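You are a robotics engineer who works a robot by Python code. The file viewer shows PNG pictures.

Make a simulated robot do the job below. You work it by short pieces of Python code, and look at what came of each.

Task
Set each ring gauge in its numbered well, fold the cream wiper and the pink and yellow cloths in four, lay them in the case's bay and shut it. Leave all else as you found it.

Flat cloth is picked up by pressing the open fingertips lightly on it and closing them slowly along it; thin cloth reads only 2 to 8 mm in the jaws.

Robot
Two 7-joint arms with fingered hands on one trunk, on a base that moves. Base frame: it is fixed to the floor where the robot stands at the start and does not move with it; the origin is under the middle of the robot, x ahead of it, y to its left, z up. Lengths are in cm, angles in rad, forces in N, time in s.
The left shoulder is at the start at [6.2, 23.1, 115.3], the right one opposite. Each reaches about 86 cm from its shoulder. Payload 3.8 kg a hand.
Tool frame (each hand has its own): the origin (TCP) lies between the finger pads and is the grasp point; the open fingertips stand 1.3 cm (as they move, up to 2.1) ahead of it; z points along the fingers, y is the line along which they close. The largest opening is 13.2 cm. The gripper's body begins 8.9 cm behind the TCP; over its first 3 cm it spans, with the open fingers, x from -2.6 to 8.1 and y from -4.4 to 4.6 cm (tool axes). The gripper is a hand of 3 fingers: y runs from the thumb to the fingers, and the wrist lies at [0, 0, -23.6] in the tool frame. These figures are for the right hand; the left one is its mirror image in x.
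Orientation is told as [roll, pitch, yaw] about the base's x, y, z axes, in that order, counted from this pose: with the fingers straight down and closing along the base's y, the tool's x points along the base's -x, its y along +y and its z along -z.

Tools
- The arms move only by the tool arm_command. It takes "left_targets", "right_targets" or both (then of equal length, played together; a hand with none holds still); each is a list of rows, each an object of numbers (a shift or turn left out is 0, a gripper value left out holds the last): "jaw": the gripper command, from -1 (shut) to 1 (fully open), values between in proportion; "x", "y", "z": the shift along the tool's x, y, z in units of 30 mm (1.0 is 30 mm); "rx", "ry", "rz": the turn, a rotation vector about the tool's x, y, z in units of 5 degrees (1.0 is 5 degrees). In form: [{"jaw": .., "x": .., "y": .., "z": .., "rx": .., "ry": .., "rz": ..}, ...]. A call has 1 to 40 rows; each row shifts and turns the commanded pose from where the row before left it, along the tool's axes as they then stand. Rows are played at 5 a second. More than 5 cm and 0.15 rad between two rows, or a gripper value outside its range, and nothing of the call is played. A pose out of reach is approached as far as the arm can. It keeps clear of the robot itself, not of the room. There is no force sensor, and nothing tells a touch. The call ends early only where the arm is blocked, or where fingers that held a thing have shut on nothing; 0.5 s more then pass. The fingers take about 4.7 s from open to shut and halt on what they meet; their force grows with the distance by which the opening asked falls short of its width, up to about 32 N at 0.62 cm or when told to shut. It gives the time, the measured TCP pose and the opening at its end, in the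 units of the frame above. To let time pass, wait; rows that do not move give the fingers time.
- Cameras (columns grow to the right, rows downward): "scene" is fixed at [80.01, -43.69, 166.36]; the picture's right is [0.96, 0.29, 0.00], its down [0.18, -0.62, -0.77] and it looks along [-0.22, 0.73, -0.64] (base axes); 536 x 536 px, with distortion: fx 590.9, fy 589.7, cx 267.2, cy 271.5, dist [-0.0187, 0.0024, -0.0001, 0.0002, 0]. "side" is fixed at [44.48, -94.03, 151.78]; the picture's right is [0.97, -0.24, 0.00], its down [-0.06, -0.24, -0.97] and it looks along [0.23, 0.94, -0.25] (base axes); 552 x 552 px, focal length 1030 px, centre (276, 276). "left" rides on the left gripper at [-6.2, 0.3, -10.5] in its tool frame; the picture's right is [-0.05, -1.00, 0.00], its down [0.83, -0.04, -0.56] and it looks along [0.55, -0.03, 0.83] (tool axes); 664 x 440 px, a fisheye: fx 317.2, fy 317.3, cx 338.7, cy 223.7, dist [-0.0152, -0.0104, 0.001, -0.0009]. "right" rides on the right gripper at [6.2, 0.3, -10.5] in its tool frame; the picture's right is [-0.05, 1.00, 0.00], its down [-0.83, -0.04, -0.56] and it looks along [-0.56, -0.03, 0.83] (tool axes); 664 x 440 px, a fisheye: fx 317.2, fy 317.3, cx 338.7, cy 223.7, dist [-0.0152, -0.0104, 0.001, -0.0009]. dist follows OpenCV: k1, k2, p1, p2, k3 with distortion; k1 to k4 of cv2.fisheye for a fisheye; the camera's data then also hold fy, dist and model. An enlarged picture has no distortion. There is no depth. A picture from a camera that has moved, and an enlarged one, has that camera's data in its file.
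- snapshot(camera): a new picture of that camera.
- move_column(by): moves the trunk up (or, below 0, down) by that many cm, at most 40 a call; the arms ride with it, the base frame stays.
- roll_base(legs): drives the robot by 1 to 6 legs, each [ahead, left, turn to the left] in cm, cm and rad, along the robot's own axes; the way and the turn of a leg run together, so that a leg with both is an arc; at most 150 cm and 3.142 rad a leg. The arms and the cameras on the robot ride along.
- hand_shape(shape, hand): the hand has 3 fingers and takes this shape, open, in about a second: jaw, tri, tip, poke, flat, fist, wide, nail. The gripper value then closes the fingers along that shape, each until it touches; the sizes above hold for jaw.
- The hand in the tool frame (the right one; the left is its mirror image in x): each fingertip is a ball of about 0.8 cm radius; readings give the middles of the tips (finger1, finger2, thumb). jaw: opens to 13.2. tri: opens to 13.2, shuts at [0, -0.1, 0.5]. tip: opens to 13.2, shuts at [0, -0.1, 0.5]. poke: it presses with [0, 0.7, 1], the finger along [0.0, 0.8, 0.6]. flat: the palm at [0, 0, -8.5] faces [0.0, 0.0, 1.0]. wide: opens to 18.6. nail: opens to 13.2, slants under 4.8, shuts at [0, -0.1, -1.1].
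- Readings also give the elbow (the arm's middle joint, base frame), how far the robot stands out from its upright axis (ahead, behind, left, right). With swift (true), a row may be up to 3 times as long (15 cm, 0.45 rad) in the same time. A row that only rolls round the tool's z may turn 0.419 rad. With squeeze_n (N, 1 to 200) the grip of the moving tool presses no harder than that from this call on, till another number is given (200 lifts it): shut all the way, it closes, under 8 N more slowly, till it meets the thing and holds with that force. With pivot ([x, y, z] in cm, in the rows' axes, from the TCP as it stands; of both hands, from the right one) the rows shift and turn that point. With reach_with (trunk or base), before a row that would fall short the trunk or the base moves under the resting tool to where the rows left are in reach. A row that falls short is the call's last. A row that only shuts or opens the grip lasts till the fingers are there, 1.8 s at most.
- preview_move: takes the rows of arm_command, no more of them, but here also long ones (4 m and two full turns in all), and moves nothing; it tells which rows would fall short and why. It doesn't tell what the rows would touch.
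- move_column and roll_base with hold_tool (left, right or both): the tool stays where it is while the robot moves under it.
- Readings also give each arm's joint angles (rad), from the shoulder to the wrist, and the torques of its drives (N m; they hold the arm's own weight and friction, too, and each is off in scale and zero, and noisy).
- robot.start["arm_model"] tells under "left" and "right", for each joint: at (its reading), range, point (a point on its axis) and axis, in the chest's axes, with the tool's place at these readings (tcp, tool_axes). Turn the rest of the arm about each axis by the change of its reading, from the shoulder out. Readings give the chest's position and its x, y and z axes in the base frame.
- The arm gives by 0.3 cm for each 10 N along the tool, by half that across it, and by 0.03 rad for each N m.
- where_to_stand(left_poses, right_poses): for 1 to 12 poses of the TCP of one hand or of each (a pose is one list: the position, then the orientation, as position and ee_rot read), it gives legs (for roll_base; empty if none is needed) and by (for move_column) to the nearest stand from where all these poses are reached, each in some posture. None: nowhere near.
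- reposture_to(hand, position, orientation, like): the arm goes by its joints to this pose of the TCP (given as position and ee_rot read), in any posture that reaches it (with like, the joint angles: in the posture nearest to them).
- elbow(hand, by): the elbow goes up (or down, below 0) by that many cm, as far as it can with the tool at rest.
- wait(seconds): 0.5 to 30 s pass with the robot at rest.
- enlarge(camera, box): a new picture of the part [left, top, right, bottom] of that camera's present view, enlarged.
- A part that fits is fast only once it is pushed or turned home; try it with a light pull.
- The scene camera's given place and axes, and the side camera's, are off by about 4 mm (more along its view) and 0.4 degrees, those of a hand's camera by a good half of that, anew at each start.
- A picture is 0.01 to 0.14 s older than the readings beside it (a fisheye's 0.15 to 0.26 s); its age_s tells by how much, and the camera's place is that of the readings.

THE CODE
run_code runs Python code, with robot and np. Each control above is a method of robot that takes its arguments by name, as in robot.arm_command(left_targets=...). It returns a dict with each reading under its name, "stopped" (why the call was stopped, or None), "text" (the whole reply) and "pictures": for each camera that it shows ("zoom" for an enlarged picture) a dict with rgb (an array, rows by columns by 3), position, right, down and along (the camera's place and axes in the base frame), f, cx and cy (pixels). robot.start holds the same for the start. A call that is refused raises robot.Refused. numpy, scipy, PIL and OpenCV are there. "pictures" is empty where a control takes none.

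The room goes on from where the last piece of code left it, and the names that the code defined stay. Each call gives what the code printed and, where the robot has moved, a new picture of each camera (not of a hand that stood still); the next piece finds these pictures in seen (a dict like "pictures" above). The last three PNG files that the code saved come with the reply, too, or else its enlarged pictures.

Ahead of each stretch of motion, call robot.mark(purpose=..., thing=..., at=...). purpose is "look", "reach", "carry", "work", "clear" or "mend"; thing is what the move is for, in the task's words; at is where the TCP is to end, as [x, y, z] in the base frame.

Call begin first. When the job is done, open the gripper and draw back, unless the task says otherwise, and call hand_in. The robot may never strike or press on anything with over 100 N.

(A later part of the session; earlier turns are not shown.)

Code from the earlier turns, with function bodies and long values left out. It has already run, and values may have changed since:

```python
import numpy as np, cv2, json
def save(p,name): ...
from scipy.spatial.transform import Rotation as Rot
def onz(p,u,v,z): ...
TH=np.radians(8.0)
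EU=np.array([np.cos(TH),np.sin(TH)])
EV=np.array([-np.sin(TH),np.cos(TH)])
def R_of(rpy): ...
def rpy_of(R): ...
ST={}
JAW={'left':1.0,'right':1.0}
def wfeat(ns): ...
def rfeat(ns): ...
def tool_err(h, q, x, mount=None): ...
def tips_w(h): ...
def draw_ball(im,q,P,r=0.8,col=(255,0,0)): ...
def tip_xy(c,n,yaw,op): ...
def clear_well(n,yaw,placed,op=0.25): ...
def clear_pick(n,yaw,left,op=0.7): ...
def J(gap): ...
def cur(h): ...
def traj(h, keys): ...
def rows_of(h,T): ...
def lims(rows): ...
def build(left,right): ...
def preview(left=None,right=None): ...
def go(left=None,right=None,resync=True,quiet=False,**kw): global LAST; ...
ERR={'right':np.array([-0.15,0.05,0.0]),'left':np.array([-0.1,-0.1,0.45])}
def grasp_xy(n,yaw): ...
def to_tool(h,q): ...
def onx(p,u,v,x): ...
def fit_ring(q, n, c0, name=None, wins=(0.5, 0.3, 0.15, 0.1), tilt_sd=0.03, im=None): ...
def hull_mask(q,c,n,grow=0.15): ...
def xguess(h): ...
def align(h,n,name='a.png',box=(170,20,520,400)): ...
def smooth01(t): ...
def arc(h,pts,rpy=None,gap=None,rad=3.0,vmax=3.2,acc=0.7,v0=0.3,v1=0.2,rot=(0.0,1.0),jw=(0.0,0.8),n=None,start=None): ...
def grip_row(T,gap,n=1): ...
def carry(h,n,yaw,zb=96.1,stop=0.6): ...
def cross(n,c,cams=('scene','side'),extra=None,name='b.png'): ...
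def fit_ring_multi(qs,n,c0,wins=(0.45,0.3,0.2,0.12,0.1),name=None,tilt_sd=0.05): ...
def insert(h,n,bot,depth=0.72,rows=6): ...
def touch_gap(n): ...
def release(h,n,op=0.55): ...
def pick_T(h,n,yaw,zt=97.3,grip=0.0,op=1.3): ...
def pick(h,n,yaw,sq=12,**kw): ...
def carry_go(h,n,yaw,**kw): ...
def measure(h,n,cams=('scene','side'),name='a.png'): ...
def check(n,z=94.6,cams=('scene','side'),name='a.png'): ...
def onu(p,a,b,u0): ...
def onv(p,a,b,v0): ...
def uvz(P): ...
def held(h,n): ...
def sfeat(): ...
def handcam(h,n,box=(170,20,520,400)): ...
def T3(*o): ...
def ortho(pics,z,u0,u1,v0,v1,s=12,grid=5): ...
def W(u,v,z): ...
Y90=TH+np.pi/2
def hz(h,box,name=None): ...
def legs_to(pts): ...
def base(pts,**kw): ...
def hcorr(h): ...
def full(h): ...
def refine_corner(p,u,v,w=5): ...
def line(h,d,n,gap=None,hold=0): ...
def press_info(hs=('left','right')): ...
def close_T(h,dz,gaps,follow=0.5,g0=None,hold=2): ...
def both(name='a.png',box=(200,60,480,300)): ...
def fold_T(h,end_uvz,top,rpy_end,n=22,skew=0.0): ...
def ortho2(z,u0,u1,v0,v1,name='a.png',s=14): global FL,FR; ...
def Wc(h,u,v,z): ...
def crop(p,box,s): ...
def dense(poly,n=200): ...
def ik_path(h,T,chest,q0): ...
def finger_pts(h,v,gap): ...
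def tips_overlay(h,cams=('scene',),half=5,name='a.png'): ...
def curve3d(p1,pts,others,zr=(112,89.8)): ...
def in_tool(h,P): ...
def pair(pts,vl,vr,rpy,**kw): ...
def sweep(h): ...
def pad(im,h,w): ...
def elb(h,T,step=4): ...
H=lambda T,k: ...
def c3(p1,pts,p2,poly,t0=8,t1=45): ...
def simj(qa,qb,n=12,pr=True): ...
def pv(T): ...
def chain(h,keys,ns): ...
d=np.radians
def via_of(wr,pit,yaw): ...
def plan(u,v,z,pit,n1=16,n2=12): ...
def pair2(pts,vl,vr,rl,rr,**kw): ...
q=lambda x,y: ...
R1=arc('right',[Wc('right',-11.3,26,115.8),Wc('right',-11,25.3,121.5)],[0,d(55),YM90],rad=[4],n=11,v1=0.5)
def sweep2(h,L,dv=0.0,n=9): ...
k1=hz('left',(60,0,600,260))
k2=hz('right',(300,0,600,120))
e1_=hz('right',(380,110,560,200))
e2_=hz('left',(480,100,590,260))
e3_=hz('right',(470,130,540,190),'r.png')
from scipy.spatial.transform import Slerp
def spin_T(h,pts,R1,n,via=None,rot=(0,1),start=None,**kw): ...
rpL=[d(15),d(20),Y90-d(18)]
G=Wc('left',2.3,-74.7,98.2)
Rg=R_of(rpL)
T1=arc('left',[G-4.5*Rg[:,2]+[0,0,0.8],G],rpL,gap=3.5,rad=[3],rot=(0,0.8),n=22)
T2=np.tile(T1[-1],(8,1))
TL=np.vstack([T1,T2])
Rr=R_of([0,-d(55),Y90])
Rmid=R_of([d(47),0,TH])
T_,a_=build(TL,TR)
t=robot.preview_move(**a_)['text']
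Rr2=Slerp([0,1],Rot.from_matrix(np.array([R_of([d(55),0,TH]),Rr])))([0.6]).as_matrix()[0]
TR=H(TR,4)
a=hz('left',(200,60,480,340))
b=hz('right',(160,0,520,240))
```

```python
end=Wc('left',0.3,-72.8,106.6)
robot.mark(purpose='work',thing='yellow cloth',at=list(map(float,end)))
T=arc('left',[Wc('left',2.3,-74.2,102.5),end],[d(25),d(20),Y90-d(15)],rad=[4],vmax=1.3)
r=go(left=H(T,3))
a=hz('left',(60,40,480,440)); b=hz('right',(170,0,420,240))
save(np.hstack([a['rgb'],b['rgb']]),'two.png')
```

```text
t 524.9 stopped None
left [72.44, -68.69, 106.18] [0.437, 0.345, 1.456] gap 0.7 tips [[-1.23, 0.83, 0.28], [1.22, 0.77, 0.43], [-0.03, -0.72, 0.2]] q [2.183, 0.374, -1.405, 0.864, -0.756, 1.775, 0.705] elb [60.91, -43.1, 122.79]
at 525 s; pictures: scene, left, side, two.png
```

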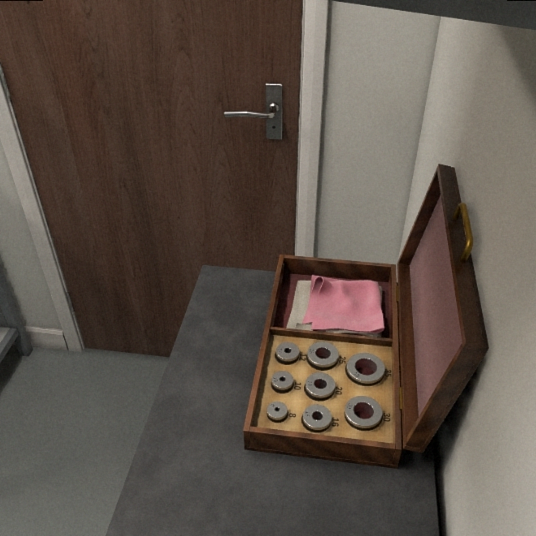

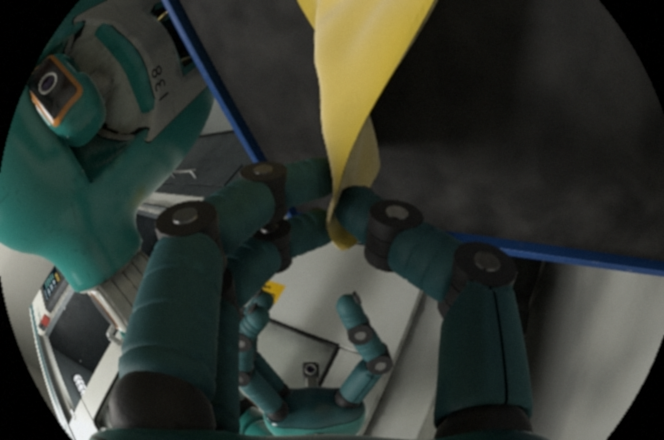

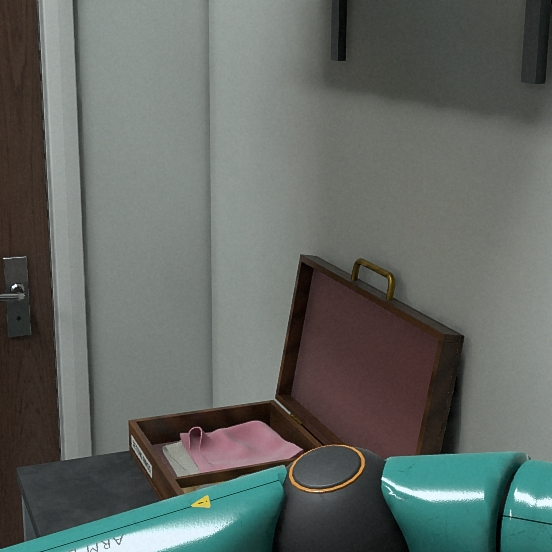

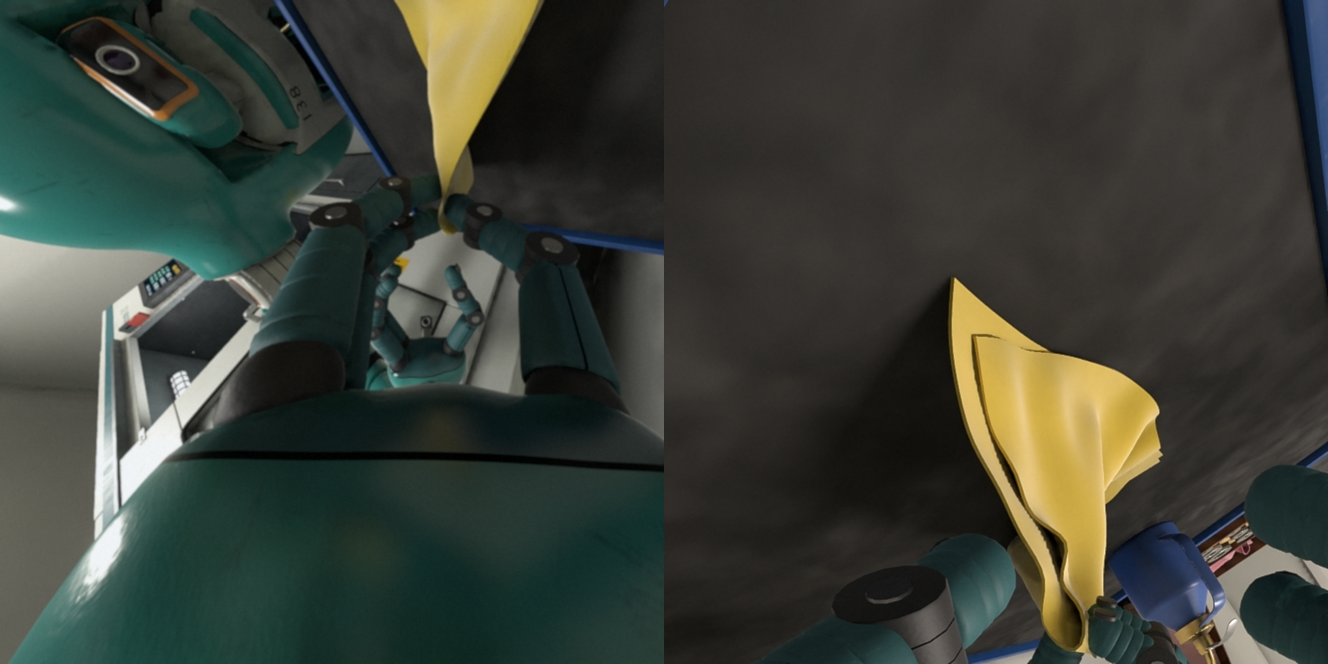

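```python
b2=hz('right',(255,85,350,240)); save(b2,'r.png')
Cb=onz(b,953-664,278,96.3); print('bottom corner',uvz(Cb))
print('apex',T3((b,1075-664,650),(a,449,233)))
print('cam',uvz(b['position']))
for nm,px in [('top corner',(974,336)),('bot mid',(975,445)),('top mid',(998,455)),('bot 3/4',(1020,535)),('top 3/4',(1050,530))]:
    print(nm,[np.round(uvz(onv(b,px[0]-664,px[1],v)),1) for v in (-76.5,-75.5,-74.5,-73.5)])
```

```text
bottom corner [ -4.69 -77.91  96.3 ]
apex (array([ -0.11, -74.73, 107.22]), [0.16, 0.16])
cam [ -9.83 -93.98 110.12]
top corner [array([ -3.8, -76.5,  97.1]), array([ -3.5, -75.5,  96.4]), array([ -3.1, -74.5,  95.6]), array([ -2.8, -73.5,  94.9])]
bot mid [array([ -1.8, -76.5, 100. ]), array([ -1.4, -75.5,  99.4]), array([ -0.9, -74.5,  98.8]), array([ -0.5, -73.5,  98.2])]
top mid [array([ -2.4, -76.5, 100.8]), array([ -1.9, -75.5, 100.2]), array([ -1.5, -74.5,  99.7]), array([ -1.1, -73.5,  99.2])]
bot 3/4 [array([ -1.6, -76.5, 103.4]), array([ -1.1, -75.5, 103. ]), array([ -0.6, -74.5, 102.6]), array([ -0.2, -73.5, 102.2])]
top 3/4 [array([ -2.6, -76.5, 103.9]), array([ -2.2, -75.5, 103.5]), array([ -1.7, -74.5, 103.2]), array([ -1.3, -73.5, 102.8])]
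at 528 s; pictures: r.png
```

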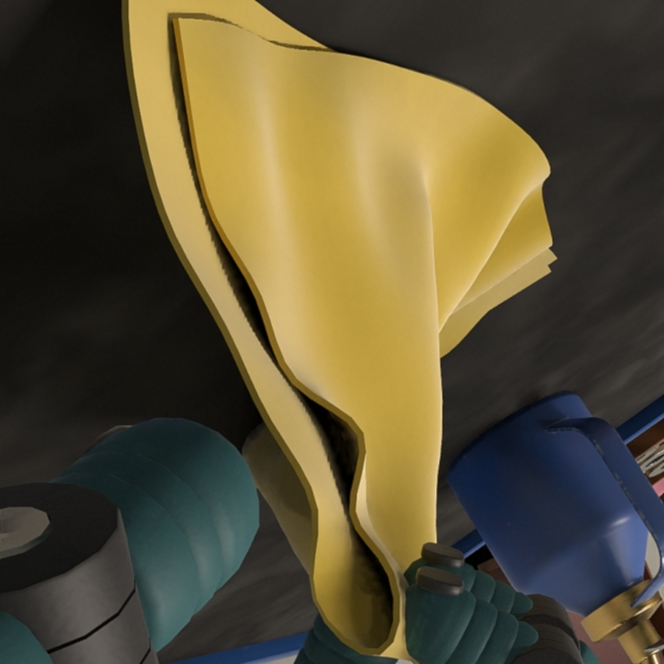

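```python
import inspect, time
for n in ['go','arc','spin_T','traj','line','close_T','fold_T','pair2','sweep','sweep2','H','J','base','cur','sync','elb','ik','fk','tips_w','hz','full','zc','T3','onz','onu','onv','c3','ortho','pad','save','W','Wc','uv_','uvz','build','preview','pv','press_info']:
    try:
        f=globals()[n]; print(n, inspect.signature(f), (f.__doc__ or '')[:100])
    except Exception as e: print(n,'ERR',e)
print(ERR)
print(cur('left'),cur('right'))
print(ST.keys())
```

```text
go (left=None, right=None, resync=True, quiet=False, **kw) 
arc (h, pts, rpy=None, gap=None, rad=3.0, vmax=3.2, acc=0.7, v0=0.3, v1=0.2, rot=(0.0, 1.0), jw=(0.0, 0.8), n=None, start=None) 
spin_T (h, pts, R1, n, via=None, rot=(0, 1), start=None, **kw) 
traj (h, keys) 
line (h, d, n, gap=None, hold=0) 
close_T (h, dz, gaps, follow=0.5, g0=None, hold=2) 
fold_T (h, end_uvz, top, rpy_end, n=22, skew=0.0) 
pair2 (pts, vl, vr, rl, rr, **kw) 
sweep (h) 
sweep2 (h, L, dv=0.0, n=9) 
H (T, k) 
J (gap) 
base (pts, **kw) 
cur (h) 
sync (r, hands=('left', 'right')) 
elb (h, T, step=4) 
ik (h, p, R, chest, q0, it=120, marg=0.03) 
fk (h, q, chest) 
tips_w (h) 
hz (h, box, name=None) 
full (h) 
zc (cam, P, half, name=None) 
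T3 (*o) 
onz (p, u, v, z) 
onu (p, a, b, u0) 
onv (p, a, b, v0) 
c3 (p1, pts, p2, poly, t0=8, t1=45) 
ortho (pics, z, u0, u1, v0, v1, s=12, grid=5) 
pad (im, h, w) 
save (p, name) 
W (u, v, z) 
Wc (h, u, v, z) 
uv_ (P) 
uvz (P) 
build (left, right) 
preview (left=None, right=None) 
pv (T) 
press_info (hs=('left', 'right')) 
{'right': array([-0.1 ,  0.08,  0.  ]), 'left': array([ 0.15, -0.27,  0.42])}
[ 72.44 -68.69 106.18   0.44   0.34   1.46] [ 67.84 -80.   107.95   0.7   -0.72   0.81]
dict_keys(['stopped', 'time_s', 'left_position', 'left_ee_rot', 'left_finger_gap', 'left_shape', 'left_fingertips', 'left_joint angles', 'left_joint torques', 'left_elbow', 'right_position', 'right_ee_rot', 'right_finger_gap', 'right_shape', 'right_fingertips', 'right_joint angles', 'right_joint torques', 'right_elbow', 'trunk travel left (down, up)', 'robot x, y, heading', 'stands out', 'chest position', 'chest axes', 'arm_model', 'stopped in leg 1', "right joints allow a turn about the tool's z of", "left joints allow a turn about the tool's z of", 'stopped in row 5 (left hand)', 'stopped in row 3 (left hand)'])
at 528 s; pictures: none, as the robot has not moved
```

```python
pl=robot.snapshot(camera='left')['pictures']['left']; pr=robot.snapshot(camera='right')['pictures']['right']
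save(pl,'l.png'); save(pr,'r.png')
print(uvz(pl['position']),uvz(pr['position']))
print(tips_w('left'),tips_w('right'))
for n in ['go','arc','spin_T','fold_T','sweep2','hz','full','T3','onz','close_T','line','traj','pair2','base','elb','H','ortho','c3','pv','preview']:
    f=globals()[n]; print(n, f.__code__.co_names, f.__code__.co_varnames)
```

```text
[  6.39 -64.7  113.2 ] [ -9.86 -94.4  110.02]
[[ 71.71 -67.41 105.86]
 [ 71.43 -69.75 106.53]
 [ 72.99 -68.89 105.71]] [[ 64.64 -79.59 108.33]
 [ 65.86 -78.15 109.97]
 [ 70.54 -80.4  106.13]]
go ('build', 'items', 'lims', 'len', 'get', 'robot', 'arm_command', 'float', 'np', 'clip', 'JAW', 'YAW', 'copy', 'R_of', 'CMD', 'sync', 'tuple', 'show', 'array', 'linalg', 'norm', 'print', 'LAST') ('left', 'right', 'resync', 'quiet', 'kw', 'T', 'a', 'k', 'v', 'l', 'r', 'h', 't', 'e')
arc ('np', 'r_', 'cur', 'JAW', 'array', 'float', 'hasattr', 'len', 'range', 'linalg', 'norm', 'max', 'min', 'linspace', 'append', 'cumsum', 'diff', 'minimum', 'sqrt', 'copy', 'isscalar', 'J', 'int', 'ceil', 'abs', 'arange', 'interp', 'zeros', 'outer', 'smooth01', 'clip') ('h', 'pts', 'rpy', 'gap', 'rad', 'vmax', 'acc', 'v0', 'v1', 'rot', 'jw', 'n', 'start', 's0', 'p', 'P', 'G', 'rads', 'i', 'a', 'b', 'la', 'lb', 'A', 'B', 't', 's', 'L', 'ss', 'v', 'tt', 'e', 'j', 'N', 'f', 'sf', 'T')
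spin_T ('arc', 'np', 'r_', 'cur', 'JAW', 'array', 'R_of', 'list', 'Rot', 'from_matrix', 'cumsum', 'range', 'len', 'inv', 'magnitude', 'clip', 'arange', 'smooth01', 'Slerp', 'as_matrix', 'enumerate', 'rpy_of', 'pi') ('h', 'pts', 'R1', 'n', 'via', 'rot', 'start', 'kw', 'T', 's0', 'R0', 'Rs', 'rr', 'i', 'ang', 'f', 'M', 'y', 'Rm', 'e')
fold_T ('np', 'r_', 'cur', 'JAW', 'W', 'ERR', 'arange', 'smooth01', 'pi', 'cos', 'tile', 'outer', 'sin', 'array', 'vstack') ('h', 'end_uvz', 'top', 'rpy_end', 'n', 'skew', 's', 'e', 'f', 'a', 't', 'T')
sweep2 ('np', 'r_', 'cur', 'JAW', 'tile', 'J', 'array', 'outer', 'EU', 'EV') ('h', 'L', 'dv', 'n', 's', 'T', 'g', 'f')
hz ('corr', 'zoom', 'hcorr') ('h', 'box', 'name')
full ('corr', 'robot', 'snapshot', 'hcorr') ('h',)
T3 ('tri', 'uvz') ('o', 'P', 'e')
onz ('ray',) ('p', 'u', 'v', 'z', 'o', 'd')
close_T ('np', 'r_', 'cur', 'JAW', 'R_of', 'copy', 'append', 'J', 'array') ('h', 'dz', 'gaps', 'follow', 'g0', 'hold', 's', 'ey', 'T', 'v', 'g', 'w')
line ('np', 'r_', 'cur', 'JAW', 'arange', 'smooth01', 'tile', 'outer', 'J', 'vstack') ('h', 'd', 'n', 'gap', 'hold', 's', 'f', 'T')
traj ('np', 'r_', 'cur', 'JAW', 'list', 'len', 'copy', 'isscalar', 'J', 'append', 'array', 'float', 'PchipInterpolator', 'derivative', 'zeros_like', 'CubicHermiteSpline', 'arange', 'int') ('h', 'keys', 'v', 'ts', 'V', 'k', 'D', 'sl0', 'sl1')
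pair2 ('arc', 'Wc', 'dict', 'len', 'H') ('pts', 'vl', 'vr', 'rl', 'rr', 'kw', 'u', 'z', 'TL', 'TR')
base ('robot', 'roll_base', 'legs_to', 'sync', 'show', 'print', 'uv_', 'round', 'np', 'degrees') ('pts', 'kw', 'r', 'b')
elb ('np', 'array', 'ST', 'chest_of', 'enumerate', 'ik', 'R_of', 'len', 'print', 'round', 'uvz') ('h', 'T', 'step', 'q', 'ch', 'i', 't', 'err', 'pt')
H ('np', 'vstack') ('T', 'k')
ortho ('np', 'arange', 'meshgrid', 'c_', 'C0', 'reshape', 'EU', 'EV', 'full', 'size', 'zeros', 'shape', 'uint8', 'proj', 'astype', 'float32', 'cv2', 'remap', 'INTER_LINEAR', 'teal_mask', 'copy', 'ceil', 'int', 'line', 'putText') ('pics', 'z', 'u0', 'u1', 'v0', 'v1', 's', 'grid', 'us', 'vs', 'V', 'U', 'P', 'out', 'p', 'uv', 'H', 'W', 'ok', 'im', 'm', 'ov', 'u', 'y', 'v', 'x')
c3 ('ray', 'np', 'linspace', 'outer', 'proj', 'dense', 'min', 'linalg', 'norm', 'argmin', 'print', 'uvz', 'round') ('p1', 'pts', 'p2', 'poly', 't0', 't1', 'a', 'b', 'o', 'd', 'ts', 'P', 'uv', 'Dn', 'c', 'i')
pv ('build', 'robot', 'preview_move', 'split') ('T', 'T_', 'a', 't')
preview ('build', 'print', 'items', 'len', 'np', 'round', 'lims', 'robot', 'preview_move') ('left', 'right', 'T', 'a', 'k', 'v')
at 530 s; pictures: l.png, r.png
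```

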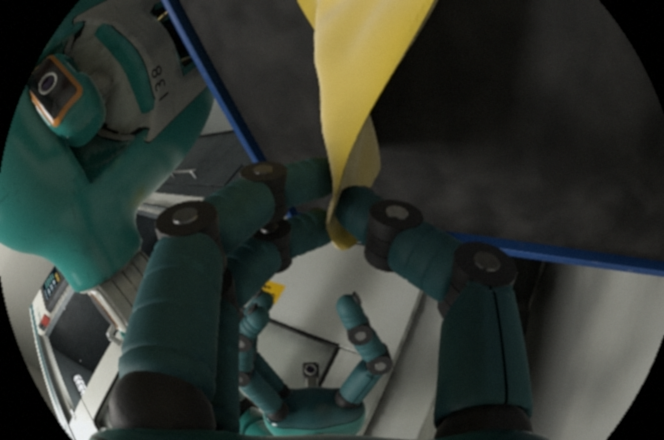

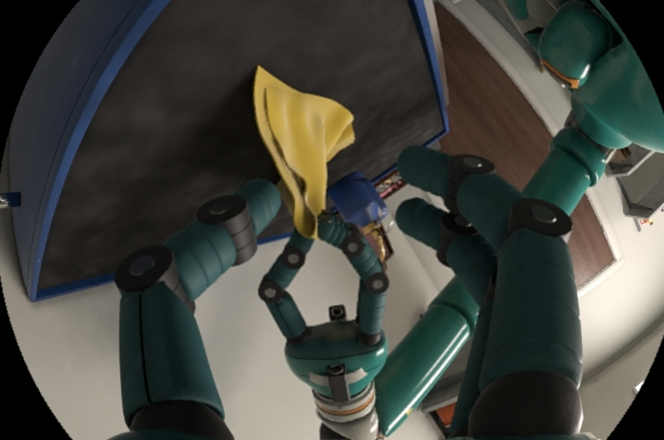

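```python
a=hz('right',[210,50,410,250],'a.png'); b=hz('left',[220,-20,500,260],'b.png')
print(a['rgb'].shape,b['rgb'].shape, a['f'],b['f'])
for h in ['left','right']:
    print(h,[np.round(uvz(t),1) for t in tips_w(h)], np.round(uvz(cur(h)[:3]+ERR[h]),1))
```

```text
Traceback (most recent call last):
  File "code202", line 1, in <module>
    a=hz('right',[210,50,410,250],'a.png'); b=hz('left',[220,-20,500,260],'b.png')
                                              ~~^^^^^^^^^^^^^^^^^^^^^^^^^^^^^^^^^^
  File "code47", line 4, in hz
    def hz(h,box,name=None): return corr(zoom(h,box,name),hcorr(h))
                                         ~~~~^^^^^^^^^^^^
  File "code3", line 42, in zoom
    p=robot.enlarge(camera=cam,box=list(map(int,box)))['pictures']['zoom']
      ~~~~~~~~~~~~~^^^^^^^^^^^^^^^^^^^^^^^^^^^^^^^^^^^
Refused: -20 is not a number from 0 to 440
at 530 s; pictures: a.png
```

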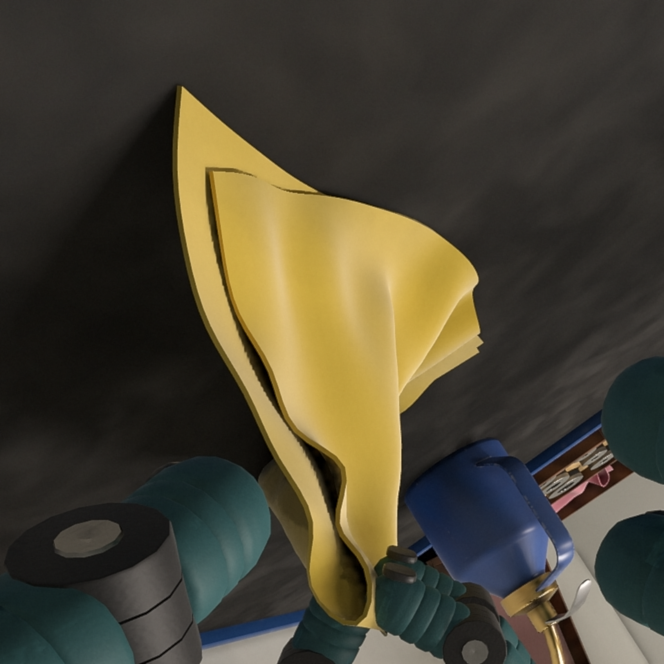

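```python
b=hz('left',[220,0,490,270],'b.png'); b2=hz('left',[270,0,440,100],'b2.png')
print(a['rgb'].shape,b['rgb'].shape, a['f'],b['f'])
for h in ['left','right']:
    print(h,[np.round(uvz(t),1) for t in tips_w(h)], np.round(uvz(cur(h)[:3]+ERR[h]),1))
```

```text
(664, 664, 3) (664, 664, 3) 886.8 576.7
left [array([ -0.4, -71.1, 105.9]), array([ -1. , -73.4, 106.5]), array([  0.7, -72.8, 105.7])] [  0.3 -72.8 106.6]
right [array([ -9.1, -82.2, 108.3]), array([ -7.7, -81. , 110. ]), array([ -3.4, -83.8, 106.1])] [ -6.1 -83.  108. ]
at 530 s; pictures: b.png, b2.png
```

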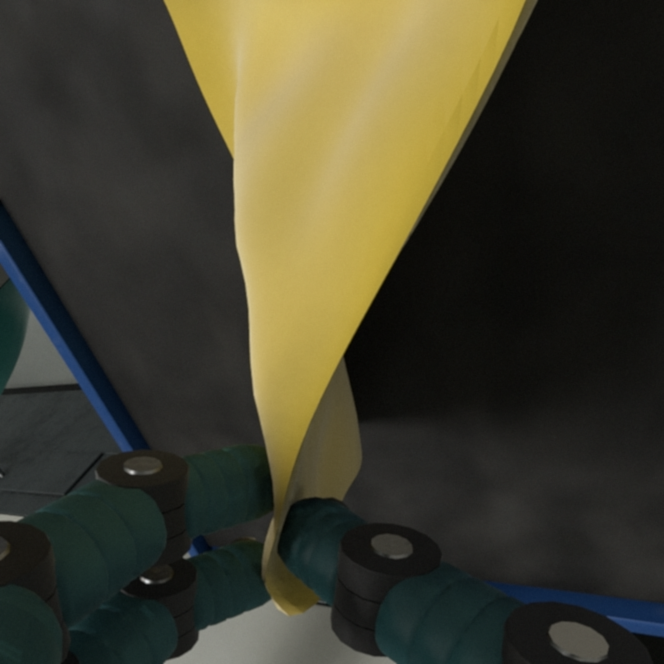

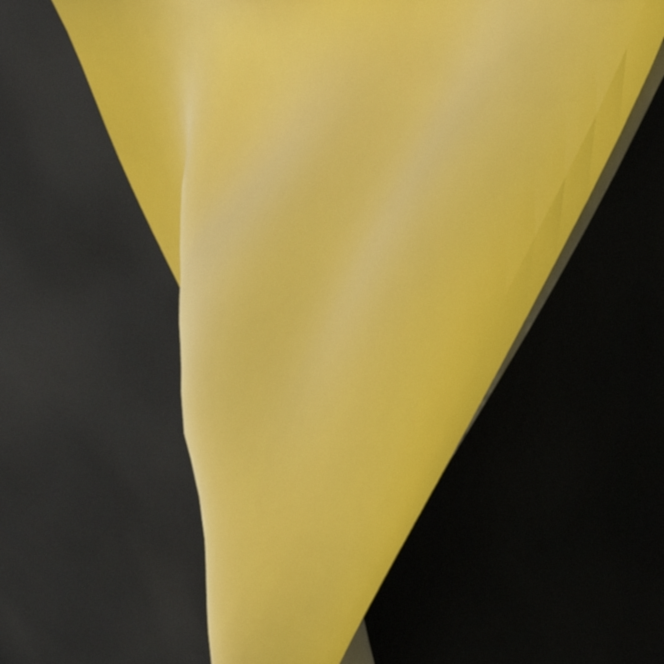

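```python
Rr=R_of(cur('right')[3:6])
def vuv(x): return np.array([x@EU,x@EV,x[2]])
print([np.round(vuv(Rr[:,i]),2) for i in range(3)])
def Rfrom(z,y):
    z=np.array(z,float); z=z[0]*EU+z[1]*EV+np.array([0,0,z[2]]); z/=np.linalg.norm(z)
    y=np.array(y,float); y=y[0]*EU+y[1]*EV+np.array([0,0,y[2]]); y-=z*(y@z); y/=np.linalg.norm(y)
    return np.c_[np.cross(y,z),y,z]
R1=Rfrom((0.03,0.84,-0.54),(-0.92,0.2,0.3))
print([np.round(vuv(R1[:,i]),2) for i in range(3)], rpy_of(R1))
T=spin_T('right',[Wc('right',-2.2,-79,104.3),Wc('right',-1.6,-73.0,101.3)],R1,12,rot=(0,0.7),gap=4.5)
elb('right',T,3)
print(pv({'right':T}) if False else preview(right=T))
```

```text
Traceback (most recent call last):
  File "code204", line 3, in <module>
    print([np.round(vuv(Rr[:,i]),2) for i in range(3)])
                    ~~~^^^^^^^^^
  File "code204", line 2, in vuv
    def vuv(x): return np.array([x@EU,x@EV,x[2]])
                                 ~^~~
ValueError: matmul: Input operand 1 has a mismatch in its core dimension 0, with gufunc signature (n?,k),(k,m?)->(n?,m?) (size 2 is different from 3)
at 530 s; pictures: none, as the robot has not moved
```

```python
EU3=np.r_[EU,0]; EV3=np.r_[EV,0]; EZ3=np.array([0,0,1.])
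def vuv(x): return np.array([x@EU3,x@EV3,x[2]])
def wv(x): return x[0]*EU3+x[1]*EV3+x[2]*EZ3
print([np.round(vuv(Rr[:,i]),2) for i in range(3)])
def Rfrom(z,y):
    z=wv(z); z/=np.linalg.norm(z)
    y=wv(y); y-=z*(y@z); y/=np.linalg.norm(y)
    return np.c_[np.cross(y,z),y,z]
R1=Rfrom((0.03,0.84,-0.54),(-0.92,0.2,0.3))
print([np.round(vuv(R1[:,i]),2) for i in range(3)], rpy_of(R1))
T=spin_T('right',[Wc('right',-2.2,-79,104.3),Wc('right',-1.6,-73.0,101.3)],R1,12,rot=(0,0.7),gap=4.5)
elb('right',T,3)
preview(right=T)
```

```text
[array([-0.59, -0.47, -0.66]), array([-0.81,  0.34,  0.48]), array([-0.  ,  0.82, -0.58])]
[array([-0.36, -0.49, -0.79]), array([-0.93,  0.22,  0.29]), array([ 0.03,  0.84, -0.54])] [ 0.5  -0.91  1.07]
right 2 [ 1.08  1.76 -0.6   2.05  2.64 -1.02 -2.17] 0.0 elb [ -29.9  -117.47  119.46] wr [  -4.85 -101.16  120.04]
right 5 [ 0.84  1.18 -0.09  2.02  2.07 -1.3  -1.84] 0.0 elb [ -23.68 -114.09  103.14] wr [ -2.71 -97.75 116.84]
right 8 [ 0.87  1.05 -0.13  2.05  1.93 -1.29 -1.83] 0.0 elb [ -21.87 -111.65  100.06] wr [ -2.37 -94.41 114.79]
right 11 [ 0.89  1.02 -0.17  2.05  1.88 -1.28 -1.81] 0.0 elb [ -21.2  -110.8    99.37] wr [ -2.22 -92.96 114.07]
{'right_targets': (12, array([1.89, 0.04]))}
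every row is in reach
right fingertips at the last pose, as now bent (base frame): [[67.7, -69.4, 101.0], [68.4, -68.2, 102.9], [73.9, -69.4, 100.2]]
at 530 s; pictures: scene, side
```

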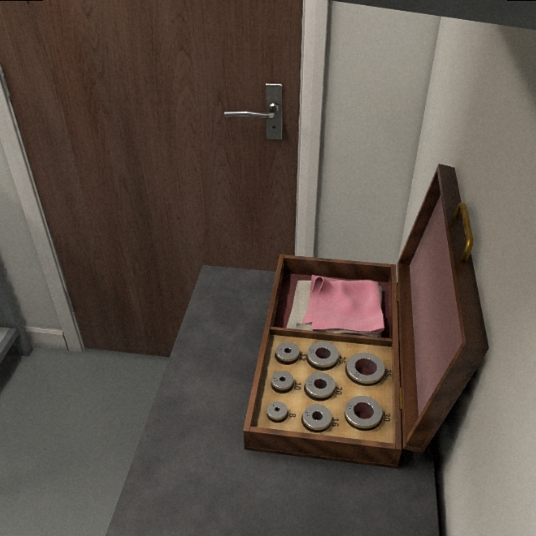

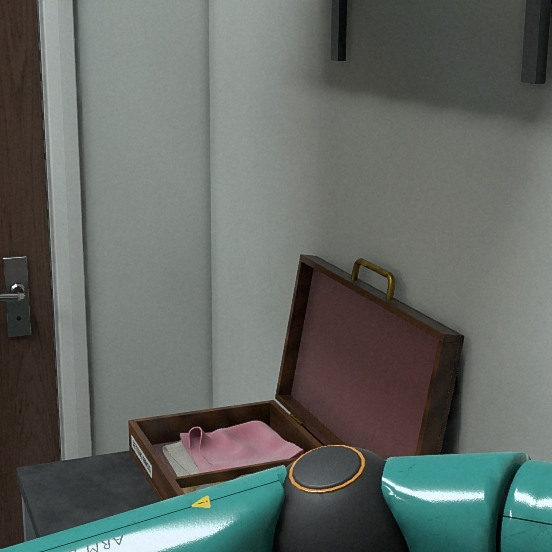

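```python
for y in [(-0.81,0.34,0.48),(-0.87,0.28,0.4)]:
    R1=Rfrom((0.0,0.82,-0.57),y)
    T=spin_T('right',[Wc('right',-2.3,-79,104.3),Wc('right',-1.6,-73.0,101.3)],R1,12,rot=(0,0.7),gap=4.5)
    elb('right',T,3)
print(np.round(ST['right_joint angles'],2), uvz(np.array(ST['right_elbow'])))
```

```text
right 2 [ 1.05  1.74 -0.55  2.04  2.61 -1.05 -2.05] 0.0 elb [ -29.51 -117.5   118.78] wr [  -4.61 -101.    120.24]
right 5 [ 0.88  1.2  -0.13  2.    2.09 -1.32 -1.65] 0.0 elb [ -23.16 -114.1   104.06] wr [ -2.22 -97.39 117.35]
right 8 [ 0.92  1.09 -0.19  2.02  1.96 -1.3  -1.58] 0.0 elb [ -21.14 -111.85  101.55] wr [ -1.68 -93.94 115.5 ]
right 11 [ 0.94  1.05 -0.23  2.03  1.91 -1.29 -1.56] 0.0 elb [ -20.44 -111.04  100.91] wr [ -1.51 -92.5  114.79]
right 2 [ 1.04  1.73 -0.53  2.04  2.6  -1.05 -2.08] 0.0 elb [ -29.49 -117.52  118.65] wr [  -4.61 -101.    120.24]
right 5 [ 0.88  1.2  -0.12  2.    2.08 -1.32 -1.73] 0.0 elb [ -23.11 -114.    103.87] wr [ -2.22 -97.39 117.35]
right 8 [ 0.92  1.08 -0.18  2.02  1.95 -1.31 -1.69] 0.0 elb [ -21.11 -111.75  101.37] wr [ -1.68 -93.94 115.5 ]
right 11 [ 0.94  1.05 -0.22  2.03  1.91 -1.29 -1.67] 0.0 elb [ -20.42 -110.96  100.78] wr [ -1.51 -92.5  114.79]
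[ 1.79  1.88 -1.37  2.08  2.75 -1.04 -2.2 ] [ -31.91 -117.11  123.2 ]
at 530 s; pictures: none, as the robot has not moved
```

```python
robot.mark(purpose='reach',thing='yellow cloth',at=[float(x) for x in Wc('right',-1.6,-73.0,101.3)])
r=go(right=T)
print(np.round(ST['right_joint angles'],2), uvz(np.array(ST['right_elbow'])))
a2=hz('right',[200,20,480,300],'a2.png'); b3=hz('left',[200,60,480,340],'b3.png')
for h in ['left','right']:
    print(h,[np.round(uvz(t),1) for t in tips_w(h)], np.round(uvz(cur(h)[:3]+ERR[h]),1))
```

```text
t 533.3 stopped None
right [70.94, -69.47, 101.44] [0.614, -0.801, 0.934] gap 4.44 tips [[1.19, 2.98, 0.48], [-1.31, 3.07, 0.56], [0.01, -3.25, 0.41]] q [1.751, 1.539, -1.422, 2.059, 2.569, -0.726, -2.196] elb [56.61, -112.69, 120.2]
[ 1.75  1.54 -1.42  2.06  2.57 -0.73 -2.2 ] [ -21.66 -113.88  120.2 ]
left [array([ -0.4, -71.2, 105.8]), array([ -1. , -73.4, 106.5]), array([  0.7, -72.8, 105.7])] [  0.3 -72.8 106.6]
right [array([ -4.6, -72.4, 101.5]), array([ -3.5, -71.1, 103.3]), array([  1.4, -73.6,  99.9])] [ -1.5 -73.  101.4]
at 534 s; pictures: scene, right, side, a2.png, b3.png
```

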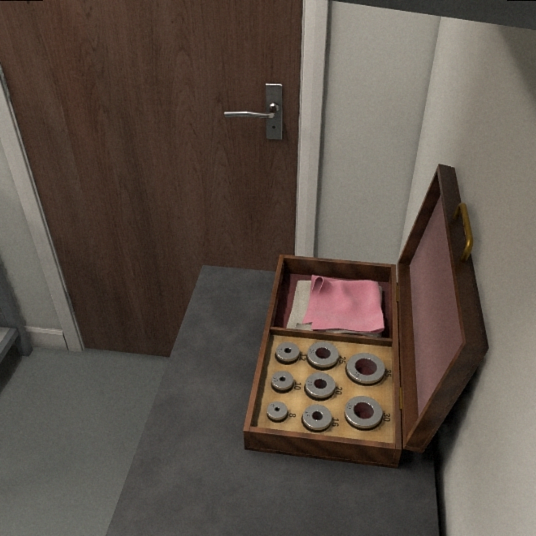

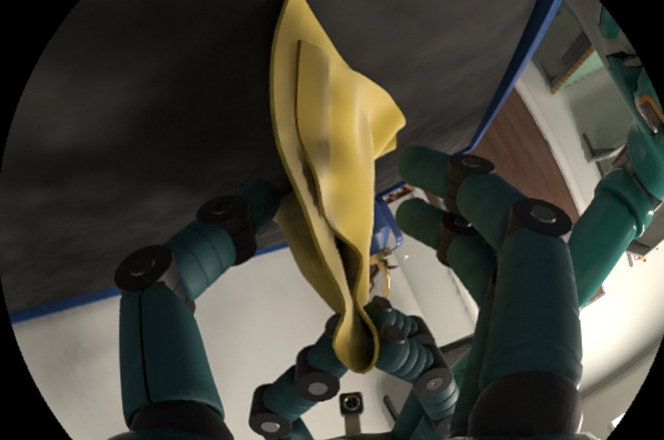

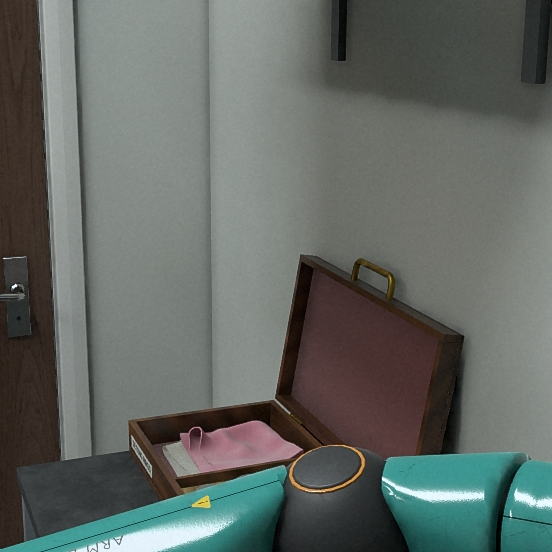

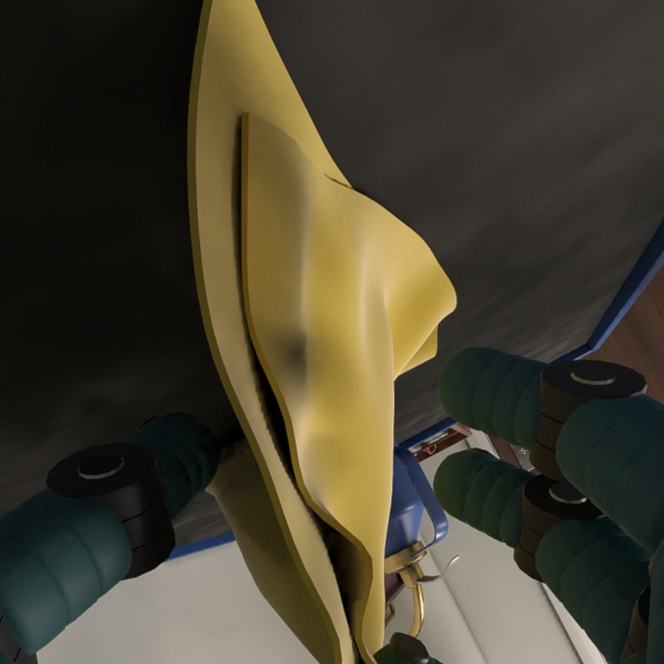

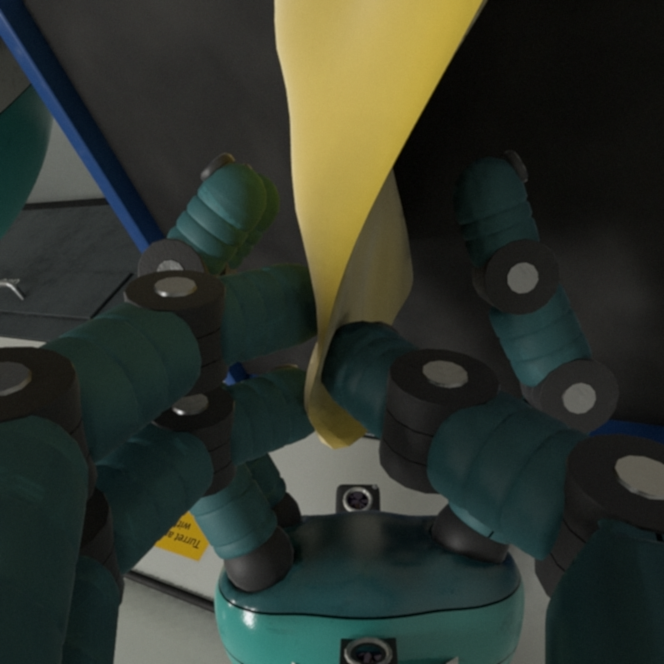

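```python
def tool_of(h,Puvz):
    c=cur(h); R=R_of(c[3:6]); P=W(*Puvz)
    return np.round(R.T@(np.array(P)-(c[:3]+ERR[h])),1)
for nm,pa,pb in [('top corner',(211,170),(245,113)),('kink1',(303,432),(303,497)),('kink2',(343,463),(368,560))]:
    o=T3((a,*pa),(a2,*pb)); print(nm,o, tool_of('right',o[0] if isinstance(o,tuple) else o))
print('top edge')
c3(a2,[(245,200),(248,300),(262,360),(290,430),(303,497)],a,[(211,170),(217,220),(228,290),(240,325),(265,365),(280,405),(303,432),(343,463),(345,490)],t0=6,t1=25)
print('bottom edge')
c3(a2,[(193,150),(200,270),(215,360),(255,450),(290,540),(325,610)],a,[(180,86),(176,150),(180,220),(195,300),(225,360),(265,425),(295,480),(310,520),(310,570)],t0=6,t1=25)
```

```text
top corner (array([ -3.61, -75.86,  96.64]), [0.0, 0.0]) [ 5.9 -0.9  0.4]
kink1 (array([ -0.87, -73.01, 101.92]), [0.11, 0.11]) [-0.7 -0.4 -0.3]
kink2 (array([ -1.8, -74. , 103.6]), [0.09, 0.09]) [-0.9  0.8 -2.1]
top edge
(245, 200) [ -2.99 -75.72  97.69] 0.2
(248, 300) [ -2.24 -75.46  98.94] 0.2
(262, 360) [ -1.9  -75.09  99.78] 0.1
(290, 430) [ -1.66 -74.65 100.96] 0.2
(303, 497) [  2.45 -63.99 100.98] 0.2
bottom edge
(193, 150) [ -2.79 -76.51  97.1 ] 0.3
(200, 270) [ -2.13 -76.64  98.73] 0.4
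(215, 360) [ -1.19 -75.25  99.4 ] 0.2
(255, 450) [ -1.01 -74.93 101.03] 0.1
(290, 540) [ -0.14 -73.15 102.62] 0.1
(325, 610) [ -1.05 -75.28 104.01] 0.2
at 534 s; pictures: none, as the robot has not moved
```

```python
s=np.r_[cur('right'),JAW['right']]
e=Wc('right',-1.2,-71.9,101.1)
rows=[]
for f,g in [(0.3,4.4),(0.7,4.0),(1,3.3),(1,2.6),(1,1.9),(1,1.2),(1,0.5),(1,None),(1,None),(1,None)]:
    t=s.copy(); t[:3]=s[:3]+f*(e-s[:3]); t[6]=J(g) if g is not None else -1; rows.append(t)
robot.mark(purpose='reach',thing='yellow cloth',at=[float(x) for x in e])
r=go(right=np.array(rows),squeeze_n=25)
a3=hz('right',[200,20,480,300],'a3.png'); b4=hz('left',[200,60,480,340],'b4.png')
```

```text
t 536.6 stopped None
right [71.13, -68.34, 101.05] [0.614, -0.803, 0.934] gap 0.96 tips [[1.21, 0.99, 0.32], [-1.21, 0.91, 0.41], [0.04, -0.73, 0.09]] q [1.752, 1.504, -1.426, 2.053, 2.546, -0.702, -2.171] elb [57.39, -112.0, 119.99]
at 537 s; pictures: scene, right, side, a3.png, b4.png
```

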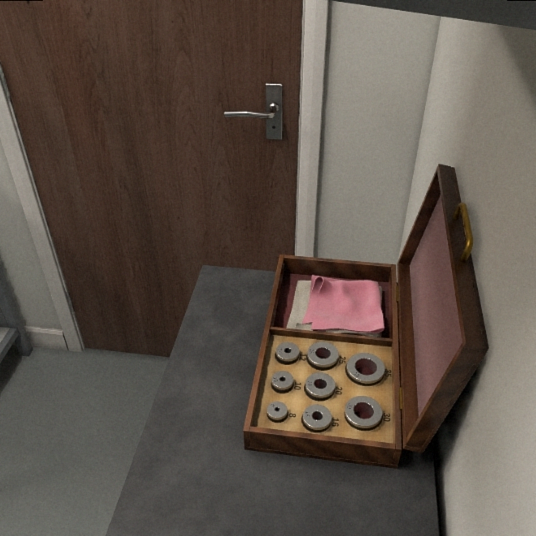

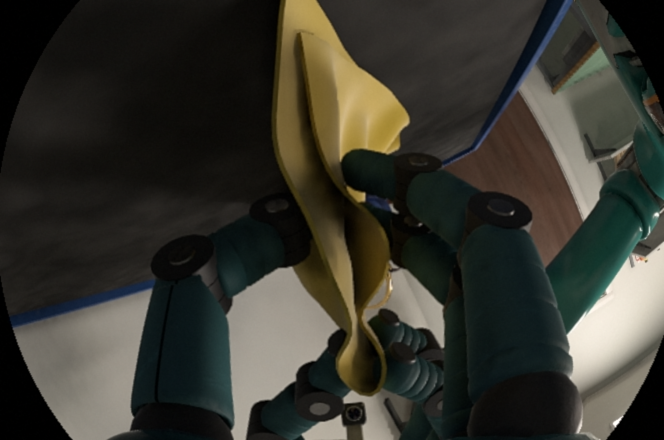

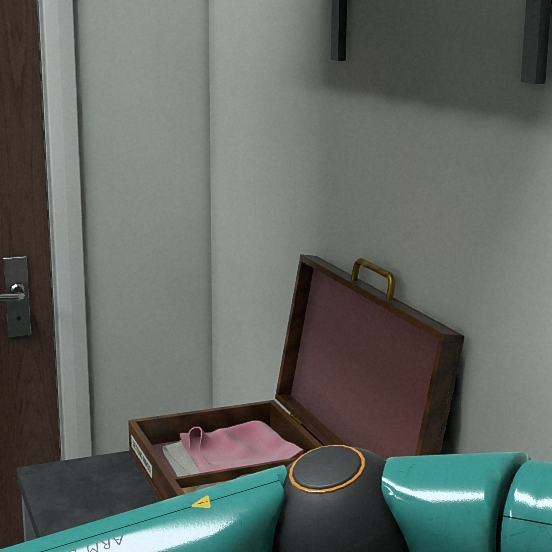

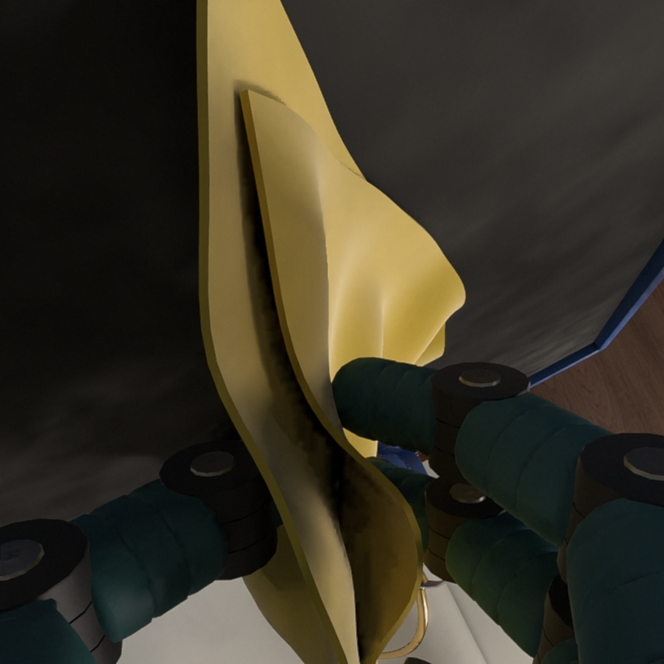

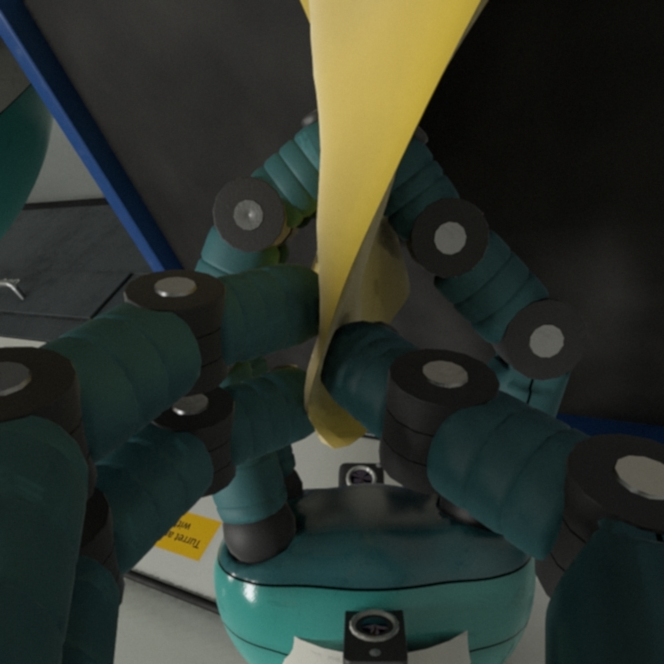

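```python
Rl=R_of(cur('left')[3:6]); print([np.round(vuv(Rl[:,i]),2) for i in range(3)])
ang=d(-16.6); av=np.array([-np.sin(ang),np.cos(ang),0]); wv_=np.array([np.cos(ang),np.sin(ang),0])
RrA=Rfrom(-np.sin(d(15))*wv_-np.cos(d(15))*EZ3+0.15*av, av)
print([np.round(vuv(RrA[:,i]),2) for i in range(3)], rpy_of(RrA))
# left: open, then back off
sl=np.r_[cur('left'),JAW['left']]
zl=Rl[:,2]
op=[]
for g,f in [(1.2,0),(1.9,0.1),(2.6,0.4),(3.2,1.0)]:
    t=sl.copy(); t[6]=J(g); t[:3]-=zl*f; op.append(t)
op=np.array(op)
RlA=Rfrom((0.2,-0.4,-0.9),(-1,0.1,0))
TL=np.vstack([op,spin_T('left',[sl[:3]-zl*7,Wc('left',-7,-47,114.5)],RlA,22,start=op[-1],gap=4.5,rot=(0.15,1),v0=0.8)])
sr=np.r_[cur('right'),JAW['right']]
TR=spin_T('right',[Wc('right',-0.6,-70,104),Wc('right',0,-66.5,105)],RrA,22)
TR=np.vstack([np.tile(sr,(9,1)),TR]); TL=H(TL,len(TR)-len(TL))
elb('right',TR,4); elb('left',TL,4)
preview(left=TL,right=TR)
for i in range(0,len(TR),3):
    wl=TL[i,:3]-R_of(TL[i,3:6])[:,2]*12; wr=TR[i,:3]-R_of(TR[i,3:6])[:,2]*12
    print(i,np.round(uvz(TL[i,:3]),1),np.round(uvz(TR[i,:3]),1),round(np.linalg.norm(wl-wr),1))
```

```text
[array([-0.24, -0.91,  0.34]), array([-0.84,  0.37,  0.4 ]), array([-0.49, -0.19, -0.85])]
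[array([-0.93,  0.28,  0.26]), array([0.32, 0.94, 0.14]), array([-0.2 ,  0.22, -0.96])] [ 0.15  0.26 -0.15]
right 3 [ 1.09  1.25 -0.52  2.03  2.07 -1.04 -1.77] 0.0 elb [ -20.36 -113.18  107.23] wr [ -1.13 -91.44 114.46]
right 7 [ 0.99  1.1  -0.33  2.02  1.94 -1.2  -1.69] 0.0 elb [ -19.96 -111.47  102.68] wr [ -1.13 -91.44 114.46]
right 11 [ 1.05  1.1  -0.34  2.05  1.87 -1.24 -1.46] 0.0 elb [ -18.91 -110.99  103.54] wr [ -1.75 -90.09 116.32]
right 15 [ 1.26  1.15 -0.51  2.06  1.82 -1.28 -1.06] 0.0 elb [ -16.37 -110.15  108.08] wr [ -2.12 -86.74 120.05]
right 19 [ 1.58  1.14 -0.77  2.    1.85 -1.36 -0.66] 0.0 elb [ -13.15 -107.37  114.07] wr [ -1.24 -81.79 123.95]
right 23 [ 1.86  1.07 -1.06  1.86  1.95 -1.42 -0.36] 0.0 elb [ -10.98 -103.52  119.66] wr [  0.83 -76.89 126.43]
right 27 [ 2.03  0.98 -1.25  1.7   2.08 -1.49 -0.17] 0.0 elb [ -9.77 -99.77 123.04] wr [  3.35 -73.25 127.43]
right 30 [ 2.09  0.93 -1.33  1.61  2.14 -1.54 -0.08] 0.0 elb [ -9.26 -97.8  124.12] wr [  4.89 -71.68 127.57]
left 3 [ 2.35  0.36 -1.8   0.82 -0.4   1.71  0.54] 0.0 elb [ -9.38 -47.06 126.81] wr [ 12.13 -67.84 127.18]
left 7 [ 2.4   0.29 -1.91  0.58 -0.3   1.86  0.46] 0.0 elb [-10.26 -49.35 127.32] wr [ 13.83 -66.68 131.01]
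left 11 [ 2.42  0.71 -1.71  1.2  -0.52  1.61  0.65] 0.0 elb [-11.06 -36.44 131.65] wr [  9.03 -58.48 133.93]
left 15 [ 2.35  1.09 -1.49  1.66 -0.74  1.48  0.87] 0.0 elb [-14.55 -24.87 130.69] wr [  1.8  -49.5  135.23]
left 19 [ 2.27  1.39 -1.33  1.96 -0.86  1.42  0.99] 0.0 elb [-20.1  -17.06 128.72] wr [ -5.25 -42.05 135.75]
left 23 [ 2.19  1.58 -1.2   2.14 -0.94  1.37  1.06] 0.0 elb [-24.68 -13.19 127.1 ] wr [-10.33 -38.04 135.49]
left 27 [ 2.13  1.62 -1.11  2.19 -0.97  1.35  1.1 ] 0.0 elb [-25.72 -12.36 126.38] wr [-11.82 -37.31 135.24]
left 30 [ 2.11  1.61 -1.09  2.19 -0.98  1.36  1.1 ] 0.0 elb [-25.58 -12.35 126.2 ] wr [-11.82 -37.31 135.24]
{'left_targets': (31, array([2.04, 0.05])), 'right_targets': (31, array([0.55, 0.09]))}
every row is in reach
left fingertips at the last pose, as now bent (base frame): [[61.0, -43.2, 113.1], [61.1, -45.4, 113.9], [62.5, -44.1, 114.0]]
right fingertips at the last pose, as now bent (base frame): [[70.5, -61.8, 105.2], [72.8, -62.1, 104.4], [71.4, -63.5, 104.8]]
0 [  0.1 -72.5 106.2] [ -1.1 -72.  101. ] 16.1
3 [  0.6 -72.3 107. ] [ -1.1 -72.  101. ] 16.9
6 [  2.  -71.8 109.4] [ -1.1 -72.  101. ] 19.3
9 [  2.3 -68.2 112.4] [ -1.1 -71.9 101.1] 23.5
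12 [ -0.2 -62.6 112.8] [ -1.  -71.6 101.7] 26.1
15 [ -2.6 -57.  113.3] [ -0.8 -70.9 102.6] 28.8
18 [ -4.8 -52.  113.7] [ -0.5 -69.7 103.6] 31.1
21 [ -6.3 -48.6 113.9] [ -0.3 -68.5 104.3] 32.3
24 [ -7.  -46.9 114.1] [ -0.1 -67.6 104.7] 32.4
27 [ -7.1 -46.7 114.1] [  0.  -66.9 104.9] 31.5
30 [ -7.1 -46.7 114.1] [  0.1 -66.6 105. ] 30.9
at 537 s; pictures: scene, side
```

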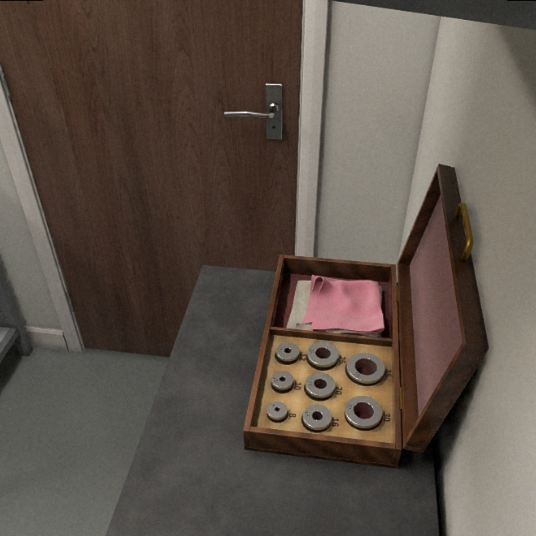

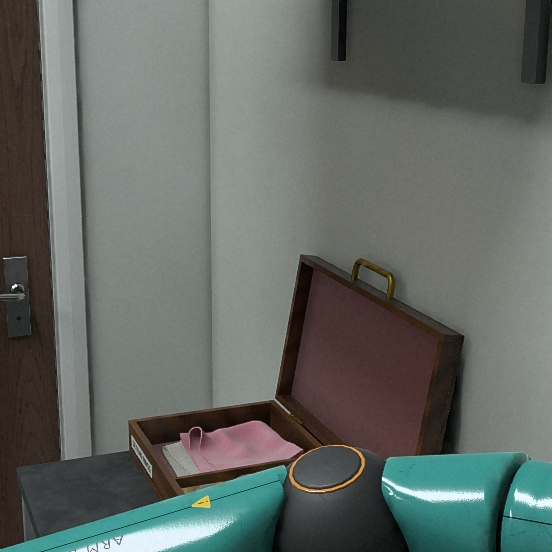

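```python
TL=np.vstack([op,spin_T('left',[sl[:3]-zl*5.5+1.5*EV3,Wc('left',-7,-47,114.5)],RlA,22,start=op[-1],gap=4.5,rot=(0.15,1),v0=0.8)]); TL=H(TL,len(TR)-len(TL))
robot.mark(purpose='work',thing='yellow cloth',at=[float(x) for x in TR[-1,:3]])
r=go(left=TL,right=TR)
L1=full('left'); R1p=full('right')
```

```text
t 543.7 stopped None
left [61.69, -44.05, 114.02] [-0.241, 0.402, 1.611] gap 4.37 tips [[-1.2, 3.01, 0.42], [1.24, 3.05, 0.43], [0.05, -3.05, 0.37]] q [2.239, 1.637, -1.241, 2.189, -0.956, 1.323, 1.068] elb [37.69, -12.81, 127.1]
right [71.51, -62.79, 105.01] [0.15, 0.262, -0.148] gap 0.81 tips [[1.18, 0.72, 0.28], [-1.26, 0.82, 0.33], [0.06, -0.65, -0.02]] q [2.461, 0.92, -1.874, 1.613, 2.47, -1.283, -0.316] elb [63.09, -93.19, 132.49]
at 544 s; pictures: scene, right, left, side
```

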